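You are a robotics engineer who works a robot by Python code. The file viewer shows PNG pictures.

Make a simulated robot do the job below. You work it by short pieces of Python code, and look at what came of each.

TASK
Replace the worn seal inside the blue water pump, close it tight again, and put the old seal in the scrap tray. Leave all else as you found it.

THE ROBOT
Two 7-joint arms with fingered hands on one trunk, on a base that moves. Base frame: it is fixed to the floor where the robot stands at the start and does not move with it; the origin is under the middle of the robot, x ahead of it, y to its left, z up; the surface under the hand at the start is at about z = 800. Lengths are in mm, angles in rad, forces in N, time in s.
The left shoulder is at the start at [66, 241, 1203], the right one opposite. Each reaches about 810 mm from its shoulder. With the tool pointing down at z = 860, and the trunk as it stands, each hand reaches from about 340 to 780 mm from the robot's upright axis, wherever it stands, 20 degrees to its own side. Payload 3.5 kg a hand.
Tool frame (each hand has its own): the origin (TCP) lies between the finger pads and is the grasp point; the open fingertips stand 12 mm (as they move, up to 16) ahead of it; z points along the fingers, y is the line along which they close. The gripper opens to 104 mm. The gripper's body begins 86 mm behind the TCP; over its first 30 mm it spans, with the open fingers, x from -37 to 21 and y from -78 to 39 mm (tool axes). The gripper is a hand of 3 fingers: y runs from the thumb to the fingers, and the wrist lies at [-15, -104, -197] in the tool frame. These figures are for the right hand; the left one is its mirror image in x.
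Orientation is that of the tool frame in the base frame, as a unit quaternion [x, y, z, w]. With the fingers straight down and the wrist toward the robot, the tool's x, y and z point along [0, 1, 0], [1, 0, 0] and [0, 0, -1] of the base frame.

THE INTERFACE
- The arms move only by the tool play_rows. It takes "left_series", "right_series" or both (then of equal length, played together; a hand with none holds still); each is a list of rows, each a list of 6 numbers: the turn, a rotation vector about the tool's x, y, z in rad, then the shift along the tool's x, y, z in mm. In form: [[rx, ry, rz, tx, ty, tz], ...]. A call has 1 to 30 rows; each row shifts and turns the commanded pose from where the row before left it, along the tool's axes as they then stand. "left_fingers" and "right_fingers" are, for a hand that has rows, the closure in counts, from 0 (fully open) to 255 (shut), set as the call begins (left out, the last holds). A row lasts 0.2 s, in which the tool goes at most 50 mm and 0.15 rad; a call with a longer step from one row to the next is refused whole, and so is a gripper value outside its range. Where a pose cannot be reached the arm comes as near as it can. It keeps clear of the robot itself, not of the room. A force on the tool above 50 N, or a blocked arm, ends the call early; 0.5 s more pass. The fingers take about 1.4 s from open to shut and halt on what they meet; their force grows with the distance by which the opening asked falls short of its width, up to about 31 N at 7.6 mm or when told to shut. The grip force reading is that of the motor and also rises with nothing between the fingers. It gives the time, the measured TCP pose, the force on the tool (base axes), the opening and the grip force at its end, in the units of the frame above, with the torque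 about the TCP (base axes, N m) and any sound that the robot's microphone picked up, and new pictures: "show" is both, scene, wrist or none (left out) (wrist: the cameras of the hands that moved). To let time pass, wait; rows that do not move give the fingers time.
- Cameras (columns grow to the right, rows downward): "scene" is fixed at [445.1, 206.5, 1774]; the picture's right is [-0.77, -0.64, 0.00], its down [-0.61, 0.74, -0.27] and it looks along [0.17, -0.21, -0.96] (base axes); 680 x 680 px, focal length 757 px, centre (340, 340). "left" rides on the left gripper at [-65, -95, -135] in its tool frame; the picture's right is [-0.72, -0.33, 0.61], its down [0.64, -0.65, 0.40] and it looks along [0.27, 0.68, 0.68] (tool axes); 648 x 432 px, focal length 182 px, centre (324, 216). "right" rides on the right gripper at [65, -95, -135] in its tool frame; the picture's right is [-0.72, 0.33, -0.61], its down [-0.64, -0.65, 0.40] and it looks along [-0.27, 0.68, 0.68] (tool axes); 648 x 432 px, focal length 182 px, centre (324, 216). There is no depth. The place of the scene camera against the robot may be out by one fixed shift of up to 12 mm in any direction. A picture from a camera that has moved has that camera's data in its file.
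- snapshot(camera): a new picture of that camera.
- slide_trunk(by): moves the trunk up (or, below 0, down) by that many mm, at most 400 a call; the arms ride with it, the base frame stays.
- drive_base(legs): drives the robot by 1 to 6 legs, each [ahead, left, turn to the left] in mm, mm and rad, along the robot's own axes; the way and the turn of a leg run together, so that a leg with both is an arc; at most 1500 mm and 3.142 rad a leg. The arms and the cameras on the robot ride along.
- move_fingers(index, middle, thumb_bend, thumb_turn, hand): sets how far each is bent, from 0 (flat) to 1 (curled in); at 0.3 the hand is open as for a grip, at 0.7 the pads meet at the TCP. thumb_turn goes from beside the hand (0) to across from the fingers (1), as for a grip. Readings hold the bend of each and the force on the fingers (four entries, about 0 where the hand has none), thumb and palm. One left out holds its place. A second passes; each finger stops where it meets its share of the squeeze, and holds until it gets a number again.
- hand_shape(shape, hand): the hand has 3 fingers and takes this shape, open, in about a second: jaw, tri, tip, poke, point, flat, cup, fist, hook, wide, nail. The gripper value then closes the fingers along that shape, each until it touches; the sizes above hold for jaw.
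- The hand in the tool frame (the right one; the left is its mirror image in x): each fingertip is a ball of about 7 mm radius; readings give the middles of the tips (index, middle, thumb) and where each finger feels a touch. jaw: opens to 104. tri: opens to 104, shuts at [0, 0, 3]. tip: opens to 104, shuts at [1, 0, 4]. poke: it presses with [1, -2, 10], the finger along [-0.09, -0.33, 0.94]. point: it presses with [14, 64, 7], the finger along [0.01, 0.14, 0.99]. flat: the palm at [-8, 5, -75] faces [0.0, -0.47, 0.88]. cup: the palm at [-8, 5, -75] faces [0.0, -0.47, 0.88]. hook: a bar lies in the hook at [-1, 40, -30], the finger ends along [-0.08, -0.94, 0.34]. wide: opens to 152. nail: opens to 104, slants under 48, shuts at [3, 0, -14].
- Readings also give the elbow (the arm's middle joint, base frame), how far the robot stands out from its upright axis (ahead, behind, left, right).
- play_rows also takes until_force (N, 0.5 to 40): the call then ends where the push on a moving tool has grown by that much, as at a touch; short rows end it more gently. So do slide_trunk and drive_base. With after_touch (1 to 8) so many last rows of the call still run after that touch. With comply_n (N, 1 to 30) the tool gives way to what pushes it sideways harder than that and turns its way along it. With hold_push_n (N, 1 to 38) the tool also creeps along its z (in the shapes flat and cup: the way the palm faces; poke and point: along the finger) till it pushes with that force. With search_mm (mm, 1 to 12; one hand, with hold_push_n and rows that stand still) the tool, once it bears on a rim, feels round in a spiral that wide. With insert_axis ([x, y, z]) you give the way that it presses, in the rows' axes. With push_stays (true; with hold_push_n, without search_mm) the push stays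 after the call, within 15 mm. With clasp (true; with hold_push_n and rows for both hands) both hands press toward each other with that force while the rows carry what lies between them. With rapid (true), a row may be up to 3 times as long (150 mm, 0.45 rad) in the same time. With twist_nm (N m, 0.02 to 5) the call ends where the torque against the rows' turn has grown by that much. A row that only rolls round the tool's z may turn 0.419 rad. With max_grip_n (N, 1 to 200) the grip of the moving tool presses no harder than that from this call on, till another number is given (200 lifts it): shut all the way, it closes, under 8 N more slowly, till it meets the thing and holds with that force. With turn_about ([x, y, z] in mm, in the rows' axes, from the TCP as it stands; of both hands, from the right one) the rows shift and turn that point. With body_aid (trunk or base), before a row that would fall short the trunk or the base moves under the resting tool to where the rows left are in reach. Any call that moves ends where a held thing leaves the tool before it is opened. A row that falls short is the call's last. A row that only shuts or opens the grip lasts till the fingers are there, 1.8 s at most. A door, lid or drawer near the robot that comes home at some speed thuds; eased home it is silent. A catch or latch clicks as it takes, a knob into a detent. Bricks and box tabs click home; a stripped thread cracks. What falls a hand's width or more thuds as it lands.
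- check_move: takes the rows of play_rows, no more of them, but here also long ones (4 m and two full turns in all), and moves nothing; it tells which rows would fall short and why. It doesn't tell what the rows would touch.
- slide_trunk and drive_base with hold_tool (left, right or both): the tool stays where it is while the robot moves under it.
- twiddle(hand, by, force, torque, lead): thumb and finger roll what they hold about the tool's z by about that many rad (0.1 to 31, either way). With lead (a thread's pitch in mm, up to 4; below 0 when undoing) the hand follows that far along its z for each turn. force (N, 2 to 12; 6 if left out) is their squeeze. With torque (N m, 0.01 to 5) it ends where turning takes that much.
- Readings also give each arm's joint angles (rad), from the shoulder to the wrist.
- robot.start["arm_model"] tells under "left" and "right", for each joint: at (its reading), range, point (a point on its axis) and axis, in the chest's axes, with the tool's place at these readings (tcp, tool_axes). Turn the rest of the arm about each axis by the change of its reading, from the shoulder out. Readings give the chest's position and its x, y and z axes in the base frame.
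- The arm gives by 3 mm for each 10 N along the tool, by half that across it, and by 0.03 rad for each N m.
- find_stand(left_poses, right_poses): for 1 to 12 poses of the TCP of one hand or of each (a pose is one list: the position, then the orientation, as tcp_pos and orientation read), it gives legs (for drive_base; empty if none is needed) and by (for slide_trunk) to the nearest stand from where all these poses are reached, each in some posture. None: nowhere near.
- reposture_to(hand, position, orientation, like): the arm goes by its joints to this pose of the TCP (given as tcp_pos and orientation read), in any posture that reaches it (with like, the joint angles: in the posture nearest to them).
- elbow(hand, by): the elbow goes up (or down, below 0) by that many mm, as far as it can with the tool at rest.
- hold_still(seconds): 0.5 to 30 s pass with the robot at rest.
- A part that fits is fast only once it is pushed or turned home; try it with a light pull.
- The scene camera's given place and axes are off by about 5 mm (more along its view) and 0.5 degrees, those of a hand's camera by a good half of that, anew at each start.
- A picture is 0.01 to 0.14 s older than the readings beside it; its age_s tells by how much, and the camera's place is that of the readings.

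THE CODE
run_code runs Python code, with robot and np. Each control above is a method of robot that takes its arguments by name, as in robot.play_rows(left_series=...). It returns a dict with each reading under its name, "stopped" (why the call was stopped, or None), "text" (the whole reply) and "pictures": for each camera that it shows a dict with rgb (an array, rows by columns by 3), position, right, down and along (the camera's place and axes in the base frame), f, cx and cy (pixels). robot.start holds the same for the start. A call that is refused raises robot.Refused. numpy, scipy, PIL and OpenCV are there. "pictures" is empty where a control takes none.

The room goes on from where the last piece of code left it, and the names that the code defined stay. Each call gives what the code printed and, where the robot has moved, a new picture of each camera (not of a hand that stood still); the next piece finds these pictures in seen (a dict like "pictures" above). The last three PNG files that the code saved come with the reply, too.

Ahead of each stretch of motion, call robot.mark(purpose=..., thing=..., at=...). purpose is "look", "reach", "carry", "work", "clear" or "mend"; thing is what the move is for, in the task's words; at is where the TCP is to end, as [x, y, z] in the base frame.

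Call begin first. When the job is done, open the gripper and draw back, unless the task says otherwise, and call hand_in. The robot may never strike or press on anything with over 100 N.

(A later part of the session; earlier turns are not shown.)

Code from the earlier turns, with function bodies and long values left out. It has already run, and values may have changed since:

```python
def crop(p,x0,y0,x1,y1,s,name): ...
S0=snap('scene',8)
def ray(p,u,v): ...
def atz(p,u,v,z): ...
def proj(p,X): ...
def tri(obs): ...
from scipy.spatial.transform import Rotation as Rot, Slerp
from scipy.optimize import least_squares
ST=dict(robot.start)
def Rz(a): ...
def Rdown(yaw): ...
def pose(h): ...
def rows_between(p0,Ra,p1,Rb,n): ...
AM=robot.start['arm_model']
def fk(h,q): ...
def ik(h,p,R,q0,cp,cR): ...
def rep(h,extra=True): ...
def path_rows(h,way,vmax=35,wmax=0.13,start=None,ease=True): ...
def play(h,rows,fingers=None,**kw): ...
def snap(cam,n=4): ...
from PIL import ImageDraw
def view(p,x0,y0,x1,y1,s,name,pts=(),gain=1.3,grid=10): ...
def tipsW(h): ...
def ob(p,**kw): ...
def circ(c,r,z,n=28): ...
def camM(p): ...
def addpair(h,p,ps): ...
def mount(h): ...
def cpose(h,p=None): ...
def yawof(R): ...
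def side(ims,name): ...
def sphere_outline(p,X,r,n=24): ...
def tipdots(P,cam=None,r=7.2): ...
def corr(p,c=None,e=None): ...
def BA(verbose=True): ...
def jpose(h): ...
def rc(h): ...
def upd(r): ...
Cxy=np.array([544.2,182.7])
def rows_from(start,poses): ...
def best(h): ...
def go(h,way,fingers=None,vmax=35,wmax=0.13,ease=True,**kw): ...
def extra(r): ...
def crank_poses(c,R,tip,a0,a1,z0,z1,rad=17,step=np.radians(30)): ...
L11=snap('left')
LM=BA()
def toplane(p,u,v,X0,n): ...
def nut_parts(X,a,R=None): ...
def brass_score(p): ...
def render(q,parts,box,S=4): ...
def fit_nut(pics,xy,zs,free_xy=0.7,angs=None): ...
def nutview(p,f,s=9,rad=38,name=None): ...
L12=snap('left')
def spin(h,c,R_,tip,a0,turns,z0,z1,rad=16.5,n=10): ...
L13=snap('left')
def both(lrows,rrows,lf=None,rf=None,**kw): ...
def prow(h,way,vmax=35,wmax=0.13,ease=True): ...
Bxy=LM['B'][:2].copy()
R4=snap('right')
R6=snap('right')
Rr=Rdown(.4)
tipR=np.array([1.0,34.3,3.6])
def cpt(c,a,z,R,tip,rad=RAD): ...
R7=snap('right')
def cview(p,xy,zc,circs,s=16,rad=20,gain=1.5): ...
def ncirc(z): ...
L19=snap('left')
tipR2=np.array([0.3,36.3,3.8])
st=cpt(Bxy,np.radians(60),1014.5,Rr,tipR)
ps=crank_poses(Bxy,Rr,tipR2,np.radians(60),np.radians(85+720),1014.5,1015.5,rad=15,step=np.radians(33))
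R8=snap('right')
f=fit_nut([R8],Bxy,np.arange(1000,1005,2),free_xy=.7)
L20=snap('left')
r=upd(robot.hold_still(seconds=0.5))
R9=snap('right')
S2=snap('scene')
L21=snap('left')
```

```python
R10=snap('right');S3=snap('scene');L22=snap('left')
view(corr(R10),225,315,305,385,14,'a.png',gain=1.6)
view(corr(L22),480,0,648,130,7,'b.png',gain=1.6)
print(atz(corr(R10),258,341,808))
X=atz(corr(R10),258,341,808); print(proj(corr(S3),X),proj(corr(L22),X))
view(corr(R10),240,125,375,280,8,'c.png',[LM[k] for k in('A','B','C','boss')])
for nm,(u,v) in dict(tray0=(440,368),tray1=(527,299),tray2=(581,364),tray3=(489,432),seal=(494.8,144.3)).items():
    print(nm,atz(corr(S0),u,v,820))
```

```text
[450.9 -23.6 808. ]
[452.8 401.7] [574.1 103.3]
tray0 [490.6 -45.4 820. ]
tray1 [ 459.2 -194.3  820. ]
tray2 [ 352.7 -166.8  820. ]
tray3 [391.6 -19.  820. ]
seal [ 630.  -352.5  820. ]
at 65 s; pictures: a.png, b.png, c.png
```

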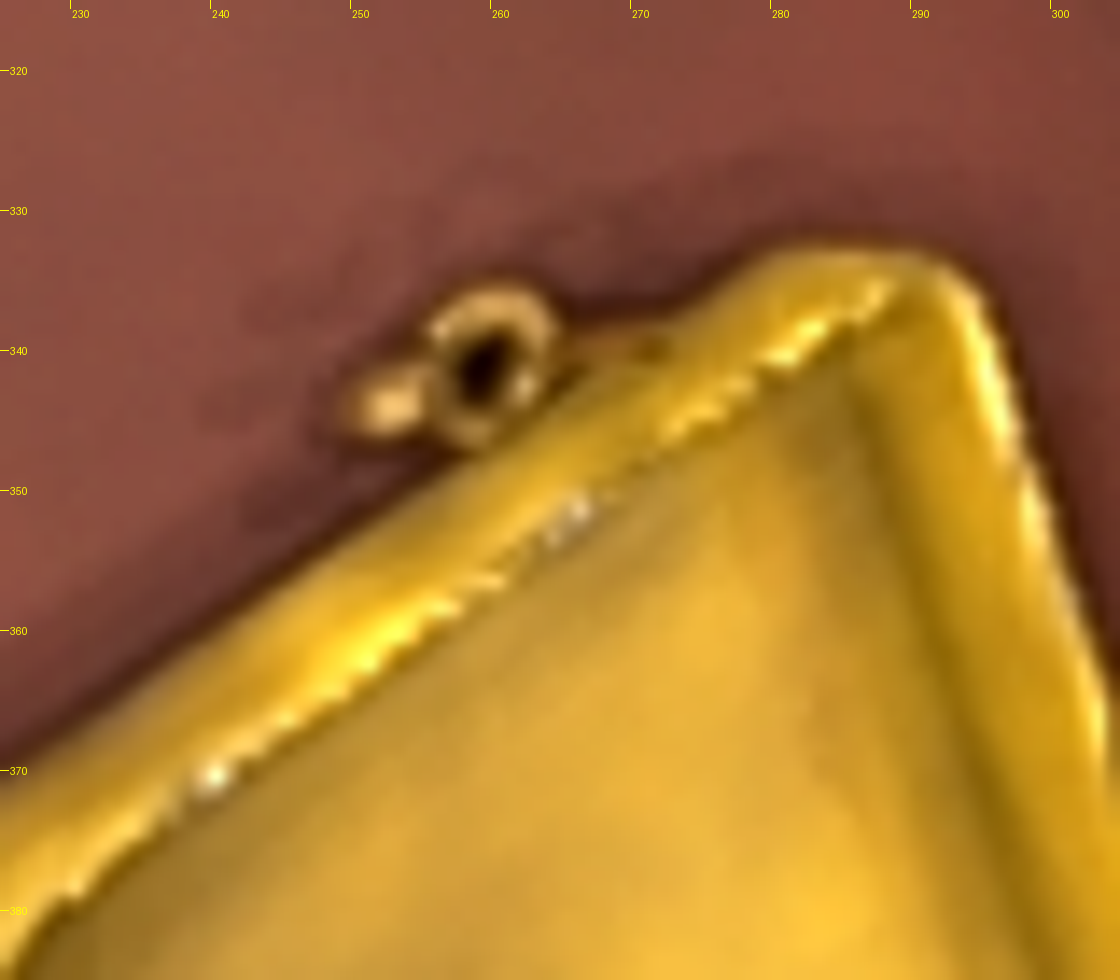

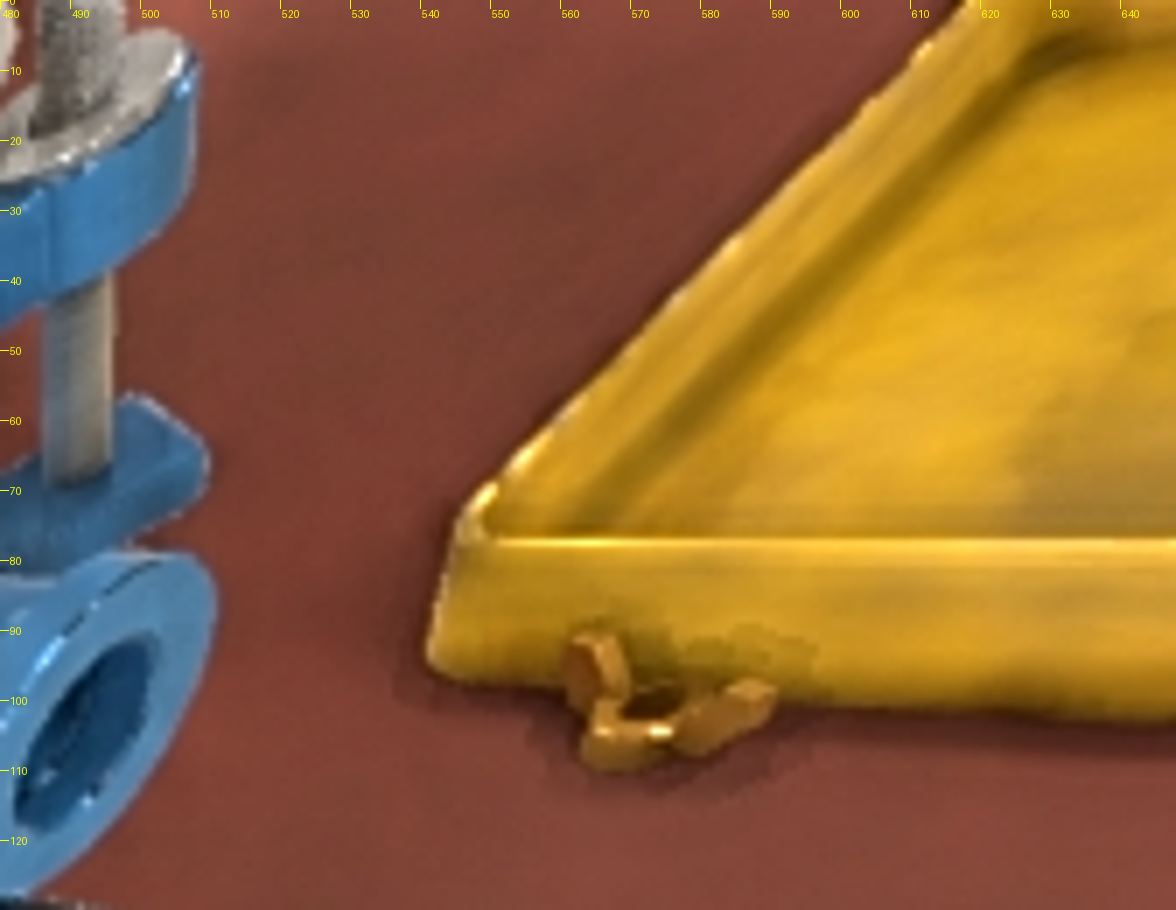

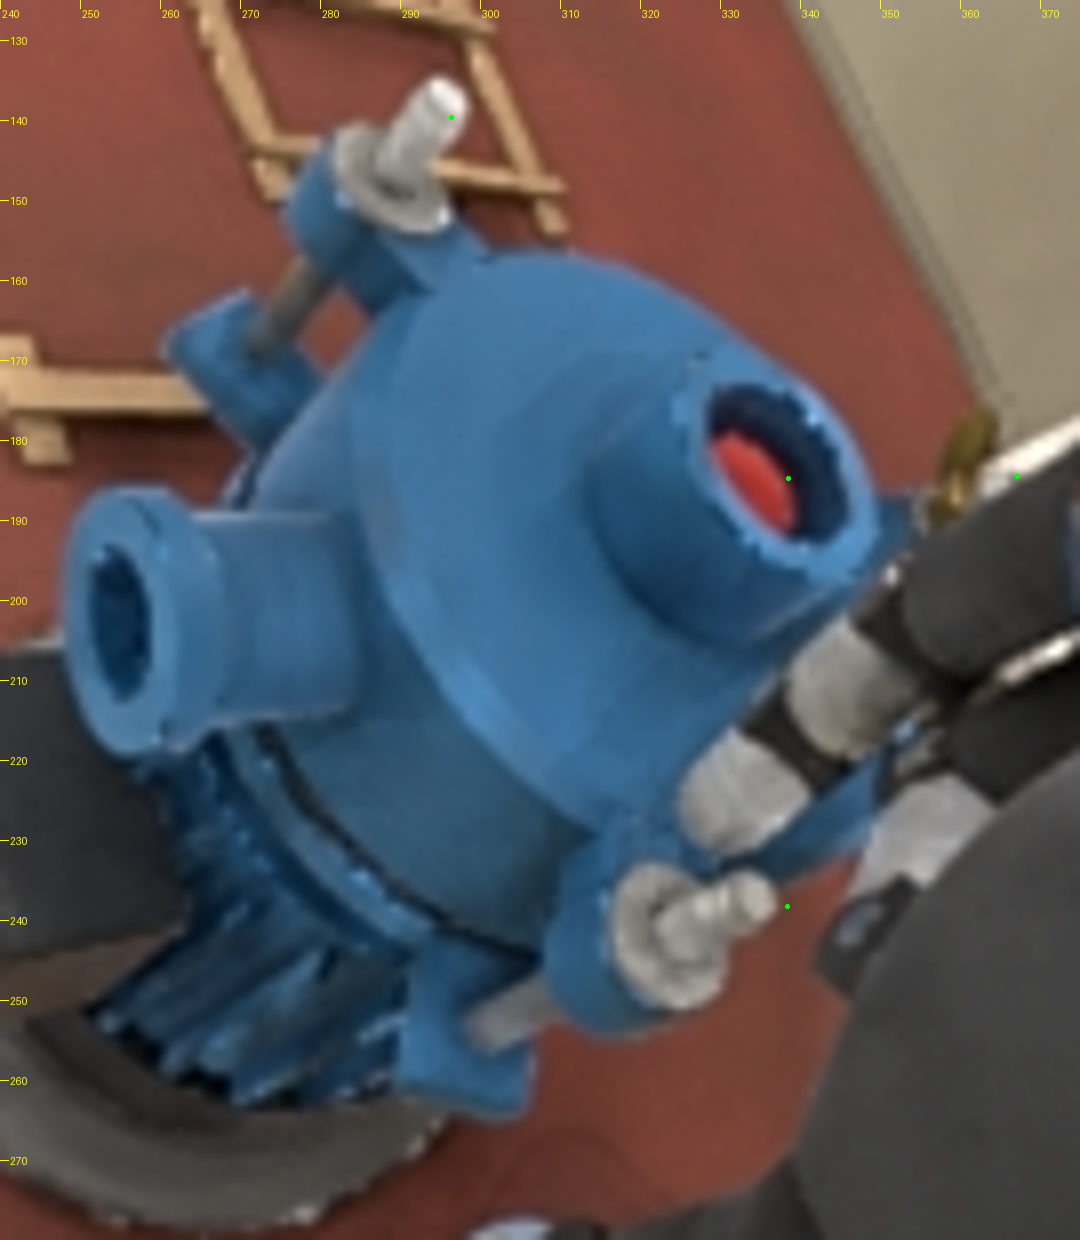

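```python
RHO=74.27; ZT=1016.4
def studs(P):
    return {k:np.array([P[0]+RHO*np.cos(P[2]+d),P[1]+RHO*np.sin(P[2]+d),ZT]) for k,d in dict(A=0,B=-2*np.pi/3,C=2*np.pi/3).items()}|{'boss':np.array([P[0],P[1],1019.4])}
def fitpump(obs,P0):
    def f(P):
        s=studs(P); return np.concatenate([(proj(corr(p),s[k])-[u,v])/sg for p,k,u,v,sg in obs])
    s=least_squares(f,P0); print('res',np.round(s.fun,1)); return s.x
PUMP0=np.array([565.4,111.7,np.radians(-13.6)])
print(fitpump([(S0,'A',270.5,336.7,1),(S0,'B',384,384.7,1),(S0,'C',282.5,460,1),(S0,'boss',312.9,392.2,1)],PUMP0)*[1,1,57.3])
PUMP=fitpump([(S3,'A',274.6,338.4,.5),(S3,'C',281.2,462.2,.5),(S3,'boss',313.6,394.8,.7),(R10,'B',334.2,236.6,1),(R10,'C',295.3,136.8,1)],PUMP0)
print(PUMP*[1,1,57.3],studs(PUMP))
print(fit_nut([R10,L22],[450.5,-22],np.array([802.]),free_xy=3))
def yawrange(h,p,c,cR,q0,y0=0):
    rg=np.array(AM[h]['range']); mid=rg.mean(1); half=(rg[:,1]-rg[:,0])/2
    def ik2(R,q0):
        pc=cR.T@(p-c); Rc=cR.T@R
        def f(q):
            a,b,_=fk(h,q); return np.r_[(a-pc)/100,Rot.from_matrix(b.T@Rc).as_rotvec(),0.004*(q-q0),0.004*((q-mid)/half)**5]
        s=least_squares(f,np.clip(q0,rg[:,0]+1e-3,rg[:,1]-1e-3),bounds=(rg[:,0],rg[:,1]),max_nfev=25); return s.x,np.linalg.norm(s.fun[:6])
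    q0,e=ik2(Rdown(y0),q0); lim=[]
    for sg in(-1,1):
        q=q0;y=y0
        while abs(y)<3:
            q1,e1=ik2(Rdown(y+sg*.3),q)
            if e1>0.01 or np.abs(q1-q).max()>0.9: break
            q=q1;y+=sg*.3
        lim.append(round(y,1))
    return lim
cp=np.array(ST['chest position']);cR=np.array(ST['chest axes']).T
SD=studs(PUMP)
for d in([60,0,0],[90,0,0],[60,-40,0]):
    print(d,{k:yawrange('left',SD[k],cp+d,cR,np.array([1.5,.7,-1.2,1.9,.9,-1.4,.9])) for k in 'ABC'})
print(robot.find_stand(left_poses=[[*map(float,SD['A']),*map(float,Rot.from_matrix(Rdown(y)).as_quat())] for y in(-2.4,-1.6,-.8,0,.8,1.1)])['text'])
```

```text
res [ 0.1  0.3  0.4 -0.1 -0.  -0.2 -0.5  0.1]
[565.3 111.6 -13.6]
res [-0.5  0.1 -0.5 -0.5  0.2  1.1 -0.4  1.2 -0.2  1.5]
[562.  113.3 -16. ] {'A': array([ 633.4,   92.9, 1016.4]), 'B': array([ 508.6,   61.7, 1016.4]), 'C': array([ 544.1,  185.4, 1016.4]), 'boss': array([ 562. ,  113.3, 1019.4])}
{'a': np.float64(2.9924541494271106), 'deg': np.float64(171.5), 'z': np.float64(837.0), 'xy': array([450.1, -25.6]), 'score': 751}
[60, 0, 0] {'A': [-2.1, 1.8], 'B': [-3.3, 2.1], 'C': [-3.3, 2.1]}
[90, 0, 0] {'A': [-2.4, 2.1], 'B': [-3.3, 2.1], 'C': [-3.3, 2.1]}
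[60, -40, 0] {'A': [-2.1, 1.8], 'B': [-3.3, 2.1], 'C': [-3.3, 2.1]}
legs: [[150.0, 0.0, 0.0], [0.0, 0.0, -0.262]]
by: 0.0
at 65 s; pictures: scene
```

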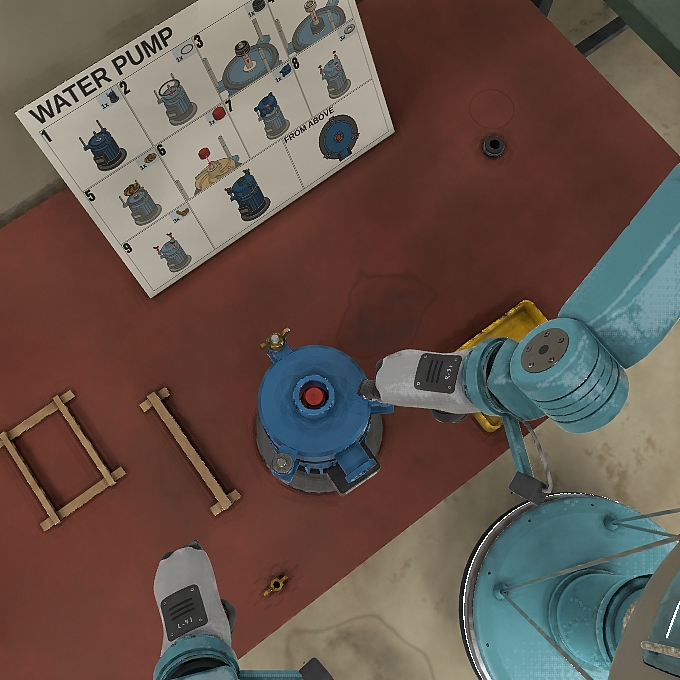

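```python
robot.mark(purpose='clear',thing='water pump',at=[450,-220,1030])
p,R=best('right')
r=go('right',[(p+[0,0,28],R),([470,0,1055],Rdown(.4)),([450,-220,1030],Rdown(.3))]); rep('right',False)
Axy=SD['A'][:2].copy()
robot.mark(purpose='reach',thing='wing nut (far)',at=[*map(float,Axy),1015.5])
r=upd(robot.drive_base(legs=[[70,0,0]])); rep('left',False); print(ST['robot x, y, heading'],ST['chest position']); extra(r)
L23=snap('left')
r=go('left',[([600,230,1050],Rdown(-.1)),([*Axy,1048],Rdown(.4))],fingers=208); rep('left'); rc('left')
L24=snap('left');S4=snap('scene')
view(corr(L24),290,190,470,400,6,'a.png',list(SD.values()))
view(corr(L23),300,0,560,260,5,'b.png',list(SD.values())+[LM[k] for k in('cardBL','cardTL','r0','r1','r2','r3')])
```

```text
t=67.9 right p=[443.6, -223.6, 1029.2] yaw=0.297 zax=[0.002, -0.001, -1.0] F=[-0.3, 0.5, 0.1] T=[-0.03, 0.0, 0.0] gap=55.8 gf=0.1 stop=None
t=69.2 left p=[589.6, 318.4, 999.7] yaw=-0.399 zax=[-0.006, 0.001, -1.0] F=[0.9, -0.4, -0.2] T=[-0.01, -0.03, 0.05] gap=28.4 gf=0.0 stop=None
[70.4, -1.1, -0.001] [116.2, -0.2, 1206.2]
[]
t=71.4 left p=[632.4, 93.3, 1048.2] yaw=0.404 zax=[-0.001, 0.003, -1.0] F=[0.0, -0.4, 0.5] T=[0.0, 0.03, 0.01] gap=19.8 gf=0.1 stop=None
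   tips=[[-0.3, 17.9, 3.8], [9.3, -3.7, -46.8], [0.1, -16.8, 2.6]] ff=[0.0, 0.1, 0.0, 0.1, 0.0, 0.0] q=[1.915, 0.368, -1.717, 1.66, 1.122, -1.569, 1.703]
  best [ 632.6   93.2 1048.1] 0.405 [0.001, 0.004, -1.0] fk [ 633.4   93.4 1048.5] touch None meanF None
at 71 s; pictures: scene, right, left, a.png, b.png
```

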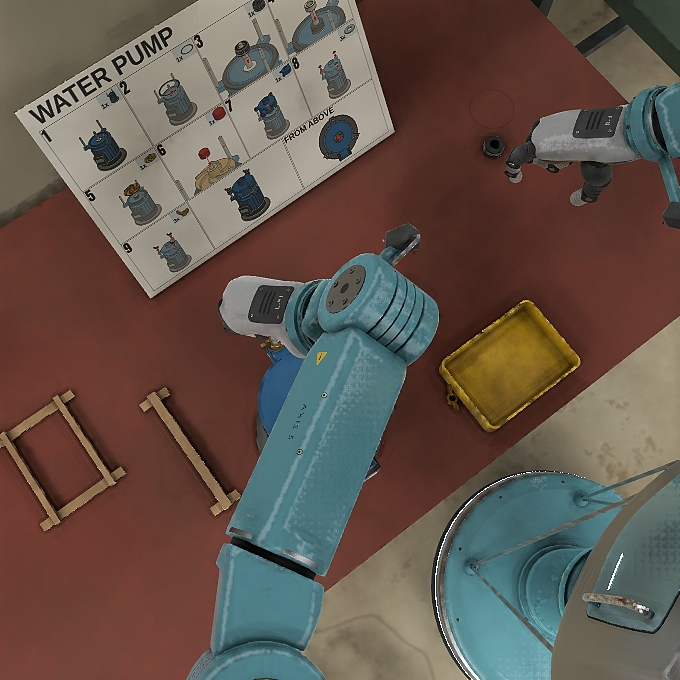

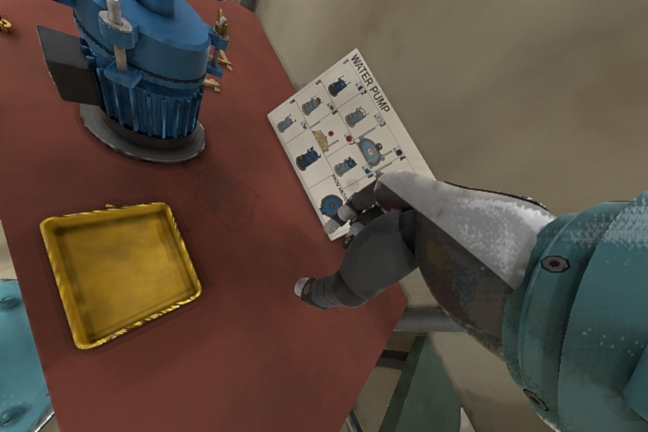

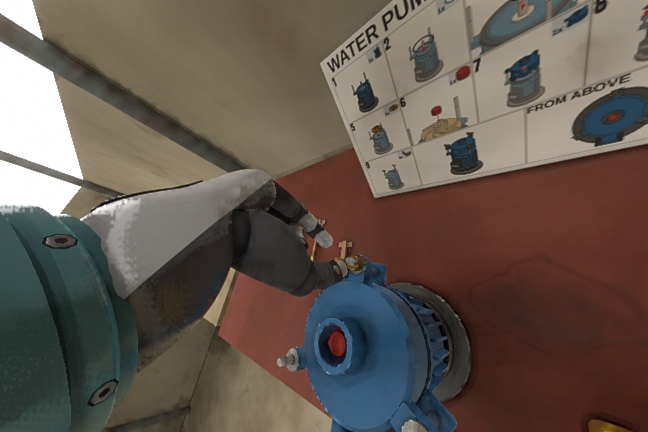

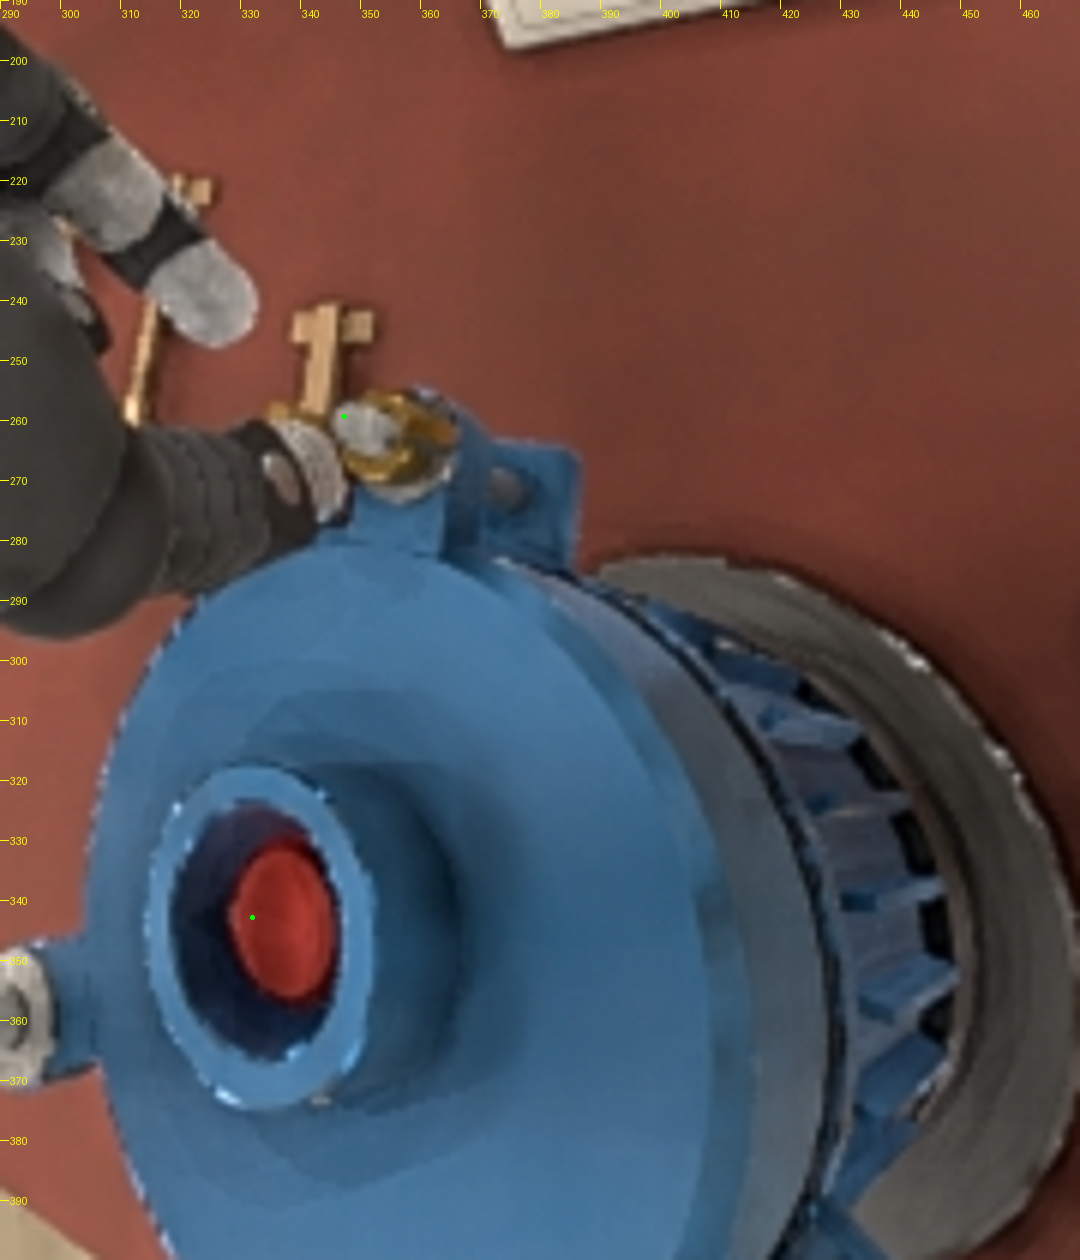

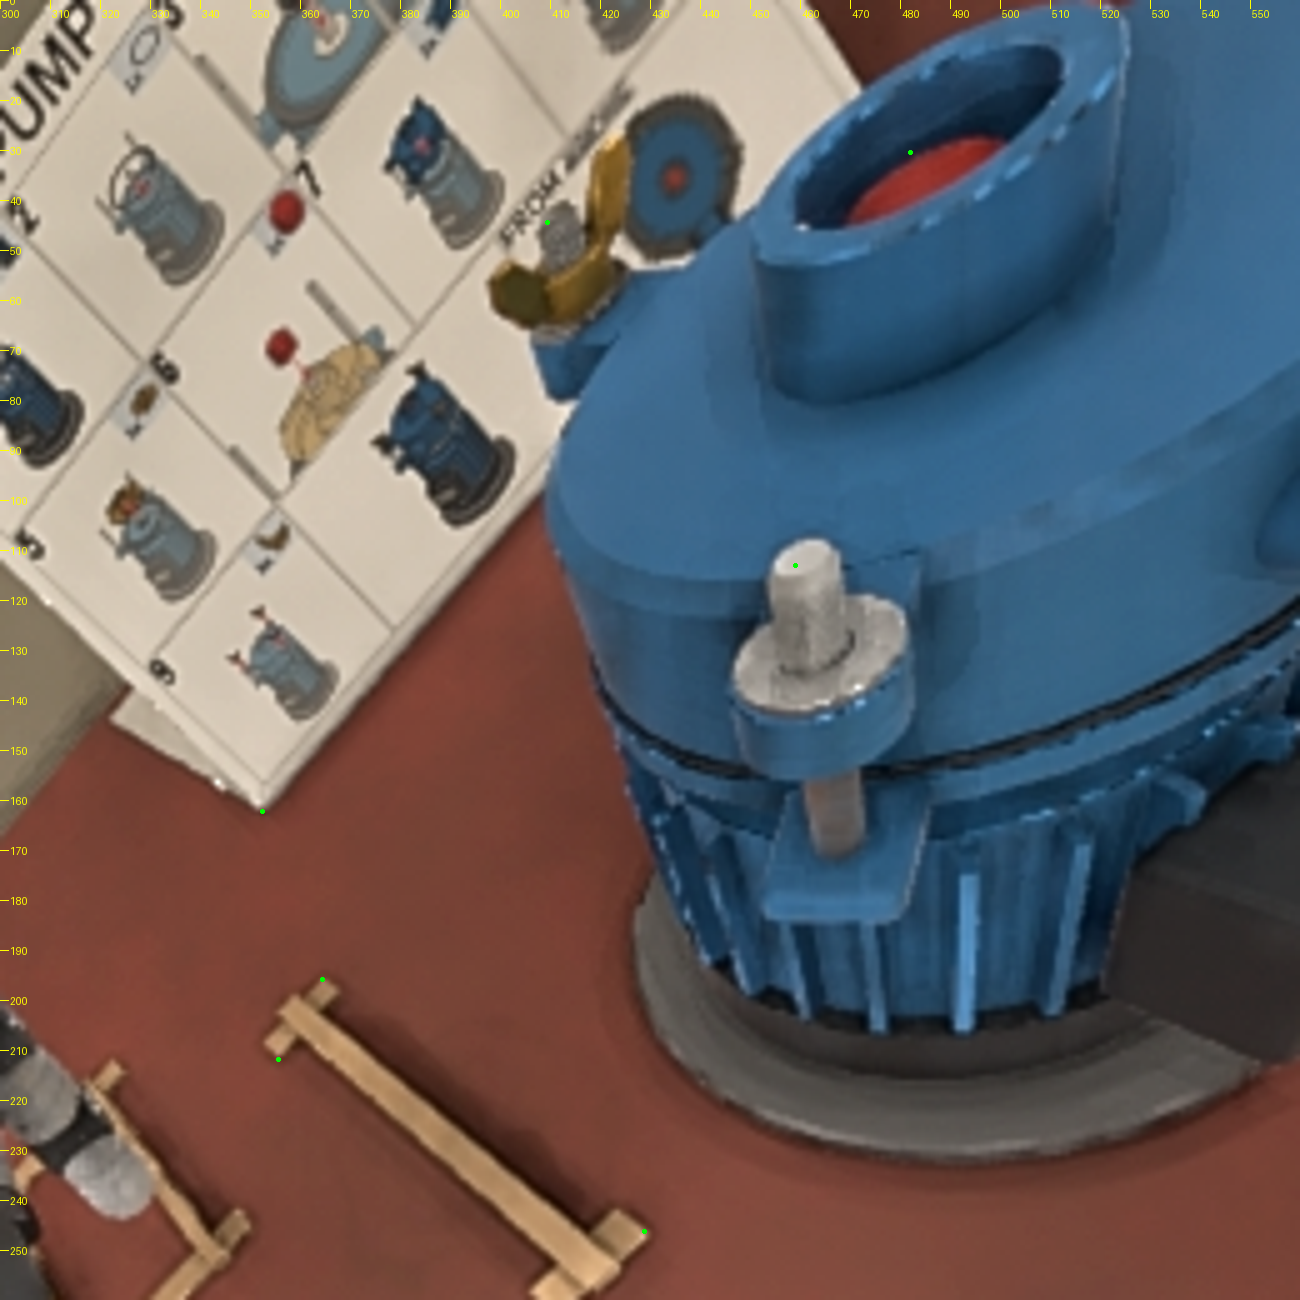

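```python
def roll(d,step):  # d: yaw change (anticlockwise from above positive)
    n=int(np.ceil(abs(d)/step-1e-9)); return [[0,0,-d/n,0,0,0]]*n
def stroke(sg,span=3.36,lift=15,dz=0,step=0.31,fwd=True):
    # sg=+1 undo. Back off and rise, turn back, sink, turn forward
    r=[[0,0,sg*.15,0,0,-lift/2]]*2+roll(-sg*(span-.3-.06),.415)+[[0,0,sg*.04,0,0,(lift-dz)*.55],[0,0,sg*.02,0,0,(lift-dz)*.45]]
    return r+(roll(sg*span,step) if fwd else [])
r0=prow('left',[([*Axy,1015.5],Rdown(.4))],vmax=12)+roll(1.0,.2)
print(robot.check_move(left_series=r0+stroke(1,fwd=False))['text'])
robot.mark(purpose='work',thing='wing nut (far)',at=[*map(float,Axy),1015.5])
r=play('left',r0); rep('left'); rc('left'); extra(r)
L25=snap('left'); print(fit_nut([L25],Axy,np.arange(998,1002,2),free_xy=.7))
side([view(corr(L25),295,215,365,285,10,None,[SD['A']]),cview(L25,Axy,1008,ncirc(998.7))],'a.png')
```

```text
every row is in reach
left fingertips at the last pose, as now bent (base frame): [[627.0, 77.0, 1012.0], [644.0, 93.0, 1063.0], [640.0, 108.0, 1013.0]]
t=73.8 left p=[632.8, 92.3, 1015.2] yaw=1.395 zax=[-0.004, -0.004, -1.0] F=[0.2, -0.7, 0.1] T=[0.02, 0.01, -0.05] gap=19.4 gf=0.2 stop=None
   tips=[[-0.3, 17.9, 3.8], [9.3, -3.7, -46.8], [1.0, -18.4, 3.0]] ff=[1.0, 0.0, 0.0, 0.0, 1.2, 0.1] q=[1.848, 0.014, -1.799, 1.082, 1.382, -1.927, 2.379]
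  best [ 633.7   92.5 1015.6] 1.394 [-0.002, -0.004, -1.0] fk [ 633.4   92.5 1016.2] touch [[4.8, 13.9, 4.6], None, [-5.0, -15.2, 2.7]] meanF None
["left joints allow a turn about the tool's z of: [3.665, -0.524]"]
{'a': np.float64(1.887538775638928), 'deg': np.float64(108.1), 'z': np.float64(993.9), 'xy': array([633.6,  93.1]), 'score': 81}
at 74 s; pictures: scene, left, a.png
```

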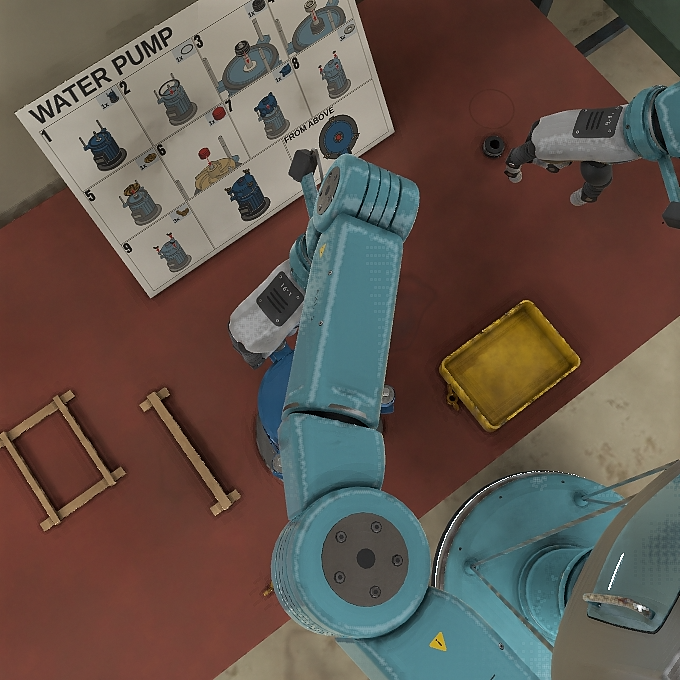

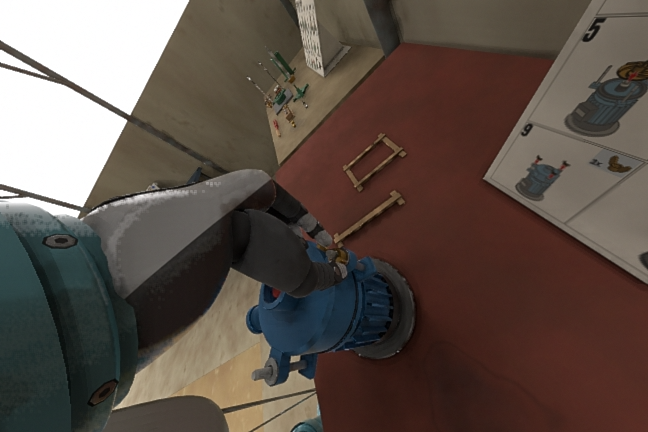

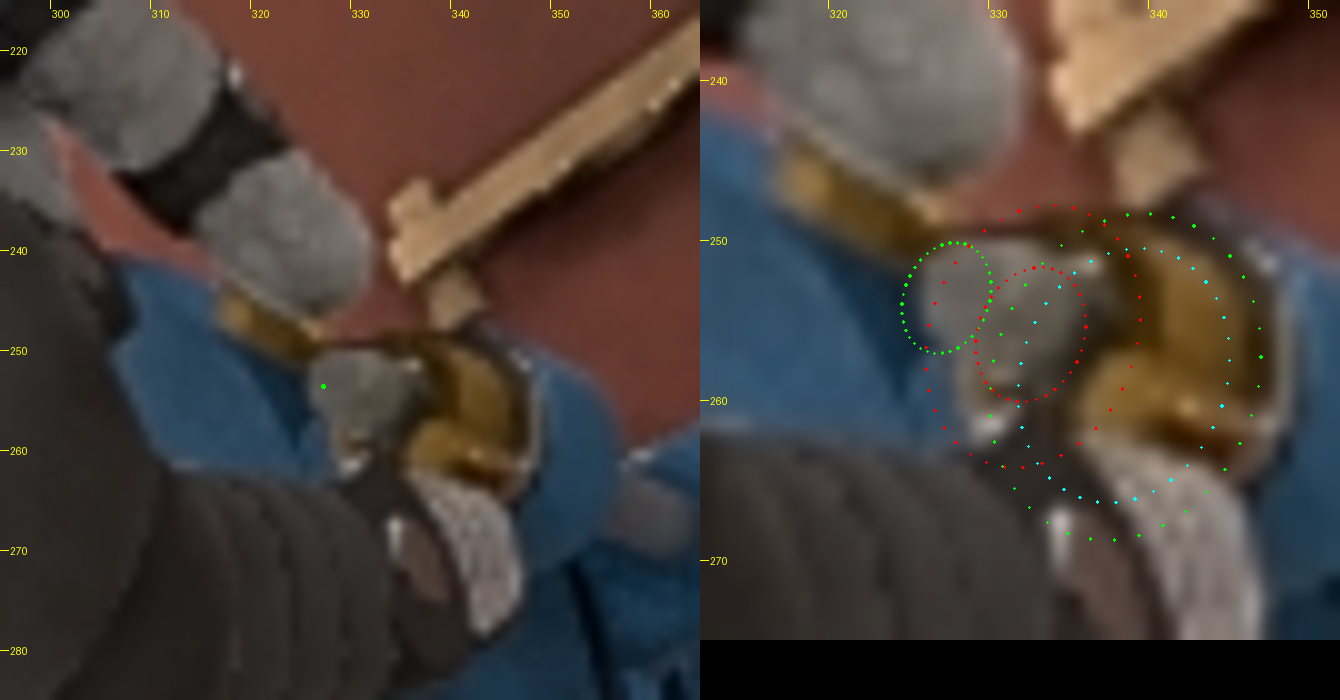

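```python
def brief(h):
    p,R=best(h); print(f"t={ST['time_s']} p={p} yaw={yawof(R):.2f} F={ST[h+'_ft_force']} Tz={ST[h+'_ft_torque'][2]} ff={ST[h+'_finger forces']} tips={[ST[h+'_fingertips'][i] for i in(0,2)]} touch={ST.get(h+'_touch')} q={ST[h+'_joint angles']} stop={ST['stopped']}")
    t=[l for l in ST['text'].split('\n') if not l.startswith(('left_','right_','chest','trunk','stands','time_s','robot x','left joints','right joints'))]
    if t: print('   ',t)
r=play('left',stroke(1,fwd=False)); brief('left')
L26=snap('left'); f=fit_nut([L26],Axy,np.arange(998,1002,2),free_xy=.7); print(f)
if np.linalg.norm(ST['left_ft_force'])<3 and abs(yawof(best('left')[1])+1.96)<.08:
    r=play('left',roll(3.36,.31),twist_nm=0.3); brief('left')
L27=snap('left')
side([nutview(L26,f,s=7),cview(L27,Axy,1008,ncirc(999.5),s=13)],'a.png')
```

```text
t=76.7 p=[ 634.5   92.8 1015.7] yaw=-1.96 F=[-0.7, -0.2, 0.6] Tz=-0.02 ff=[0.0, 0.0, 0.1, 0.1, 0.0, 0.1] tips=[[0.2, 15.7, 3.4], [-0.3, -17.2, 3.3]] touch=None q=[1.655, 0.281, -1.407, 0.808, 2.077, -1.559, -1.419] stop=None
{'a': np.float64(1.8012173713992645), 'deg': np.float64(103.2), 'z': np.float64(997.7), 'xy': array([633.2,  92.8]), 'score': 58}
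t=79.4 p=[ 633.7   92.6 1016.2] yaw=1.40 F=[-1.6, -0.2, 0.4] Tz=-0.07 ff=[0.4, 0.1, 0.0, 0.1, 1.9, 0.1] tips=[[0.5, 16.9, 3.7], [0.8, -17.9, 3.9]] touch=[[4.9, 13.9, 4.4], None, [-4.4, -14.9, 3.3]] q=[1.861, 0.009, -1.824, 1.077, 1.405, -1.915, 2.379] stop=None
at 79 s; pictures: scene, a.png
```

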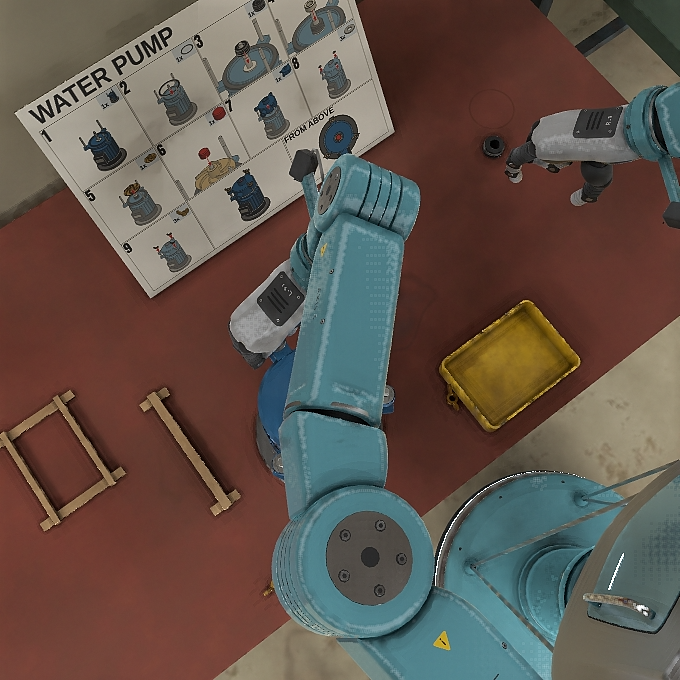

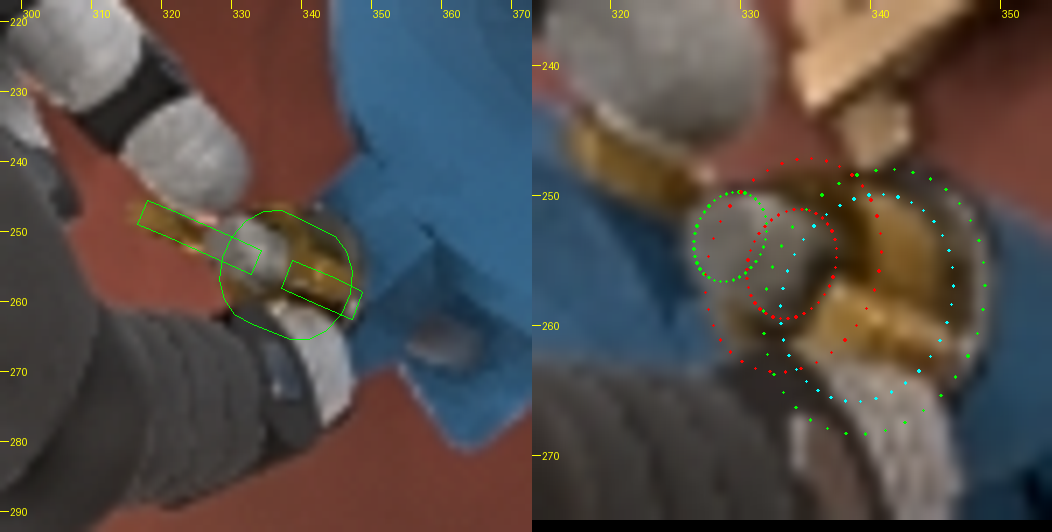

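```python
PICS=[]
for i in range(5):
    r=play('left',stroke(1,span=3.44,dz=0.62)); brief('left'); PICS.append(snap('left',2))
    ff=ST['left_finger forces']
    if ST['stopped'] or np.linalg.norm(ST['left_ft_force'])>5 or ff[0]+ff[4]<0.7: break
side([cview(P,Axy,1008,ncirc(999.5+.62*(i+1)),s=8) for i,P in enumerate(PICS)],'a.png')
```

```text
t=80.6 p=[ 635.5   92.7 1028. ] yaw=1.12 F=[0.1, -0.2, 0.2] Tz=-0.01 ff=[0.1, 0.0, 0.1, 0.0, 0.1, 0.0] tips=[[-0.8, 17.2, 3.4], [0.0, -16.6, 3.6]] touch=None q=[1.895, 0.099, -1.817, 1.271, 1.328, -1.829, 2.222] stop=stopped in row 4 (left hand): the held thing left the tool; the commanded pose is now the measured one
    ['stopped in row 4 (left hand): the held thing left the tool; the commanded pose is now the measured one']
at 81 s; pictures: scene, left, a.png
```

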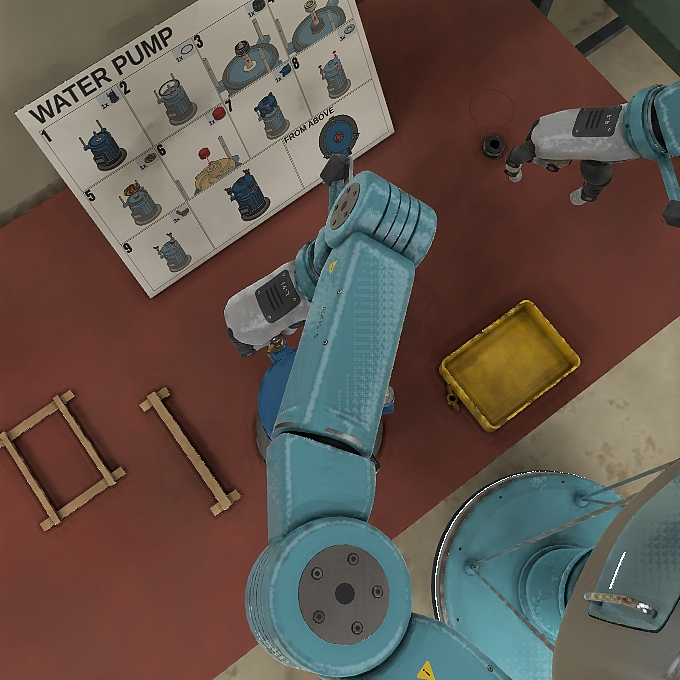

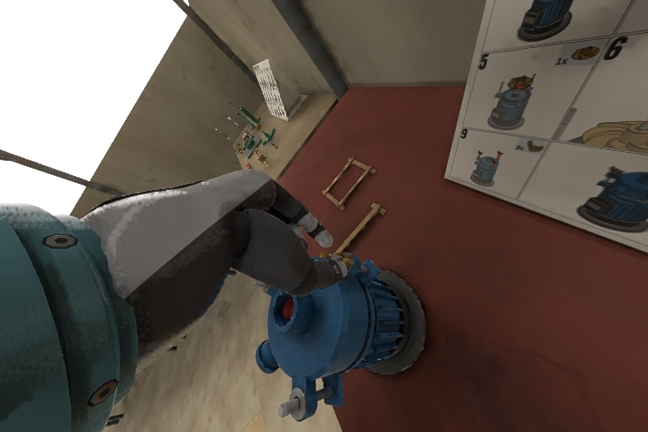

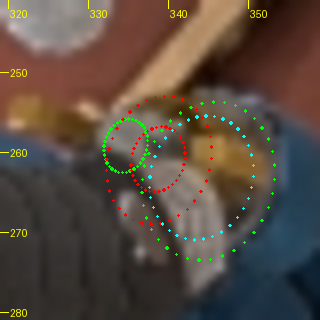

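```python
FORK=208;OPEN=148
def recentre(h,tgt,n=2,dyaw=0.0):
    p,R=best(h); return rows_between(p,R,np.array(tgt,float),Rdown(yawof(R)+dyaw),n)
def back(h,xy,z,yaw,sg):
    # open and turn back to yaw (against sg), correcting the place in the first row(s)
    p,R=best(h); y=yawof(R); d=np.array([*xy,z])-p
    if sg>0 and y<yaw: y+=2*np.pi
    if sg<0 and y>yaw: y-=2*np.pi
    n=2 if np.linalg.norm(d)>8 else 1
    rows=rows_between(p,R,p+d,Rdown(y-sg*.14*n),n)+roll(yaw-(y-sg*.14*n),.415)
    return play(h,rows,fingers=OPEN)
def fwd(h,d,tw=0.3,step=.31):
    return play(h,[[0,0,-np.sign(d)*.03,0,0,0]]+roll(d-np.sign(d)*.03,step),fingers=FORK,twist_nm=tw)
PICS=[];z=1016.2
for i in range(5):
    z+=0.6
    back('left',Axy,z,-2.06,1); brief('left')
    P=snap('left',2); f=fit_nut([P],Axy,np.arange(998,1004,2),free_xy=.7,angs=np.radians([90,100,110,120])); print(f); PICS.append((P,f))
    if ST['stopped']: break
    fwd('left',3.46); brief('left')
    ff=ST['left_finger forces']
    if ST['stopped'] or np.linalg.norm(ST['left_ft_force'])>5 or ff[0]+ff[4]<0.7: break
side([cview(P,Axy,1008,ncirc(999.4+.62*i),s=8) for i,(P,f) in enumerate(PICS)],'a.png')
```

```text
t=83.1 p=[ 632.2   91.3 1017.2] yaw=-2.06 F=[0.6, 0.3, -0.3] Tz=-0.02 ff=[0.0, 0.1, 0.0, 0.1, 0.1, 0.0] tips=[[0.0, 29.2, 3.6], [0.4, -29.5, 3.9]] touch=None q=[1.646, 0.223, -1.375, 0.709, 2.058, -1.648, -1.538] stop=None
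{'a': np.float64(1.8348218784164358), 'deg': np.float64(105.1), 'z': np.float64(997.7), 'xy': array([633. ,  92.7]), 'score': 64}
t=86.4 p=[ 632.5   93.6 1017.6] yaw=1.32 F=[0.8, 0.0, -1.3] Tz=0.02 ff=[0.0, 0.0, 0.1, 0.0, 0.0, 0.1] tips=[[0.1, 16.8, 4.2], [1.1, -16.9, 4.0]] touch=None q=[1.888, 0.038, -1.833, 1.154, 1.401, -1.894, 2.354] stop=stopped in row 13 (left hand): the held thing left the tool; the commanded pose is now the measured one
    ['stopped in row 13 (left hand): the held thing left the tool; the commanded pose is now the measured one']
at 86 s; pictures: scene, left, a.png
```

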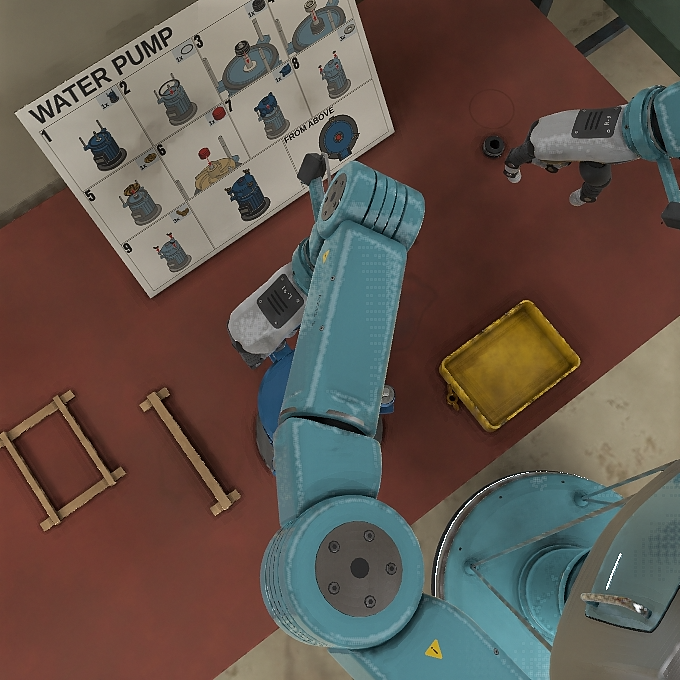

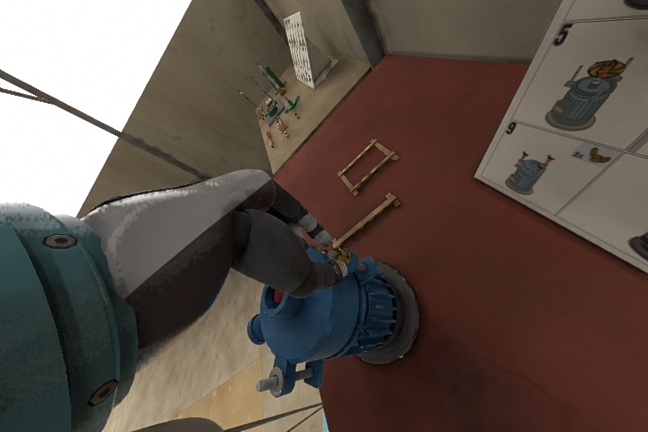

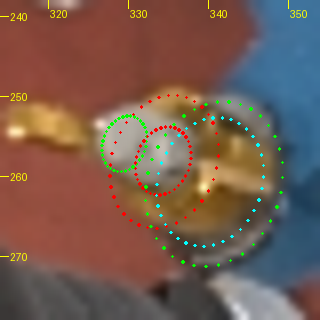

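```python
L28=snap('left',4); R11=snap('right',4)
f=fit_nut([L28],Axy,np.arange(998,1004,2),free_xy=.7); print(f)
side([cview(L25,Axy,1008,ncirc(998.7),s=12),cview(L27,Axy,1008,ncirc(999.4),s=12),cview(L28,Axy,1008,ncirc(1000),s=12)],'a.png')
print(proj(corr(R11),SD['A'])); view(corr(R11),195,0,245,50,16,'b.png')
```

```text
{'a': np.float64(1.9852612674632), 'deg': np.float64(113.7), 'z': np.float64(998.6), 'xy': array([633.,  93.]), 'score': 72}
[222.   20.6]
at 86 s; pictures: a.png, b.png
```

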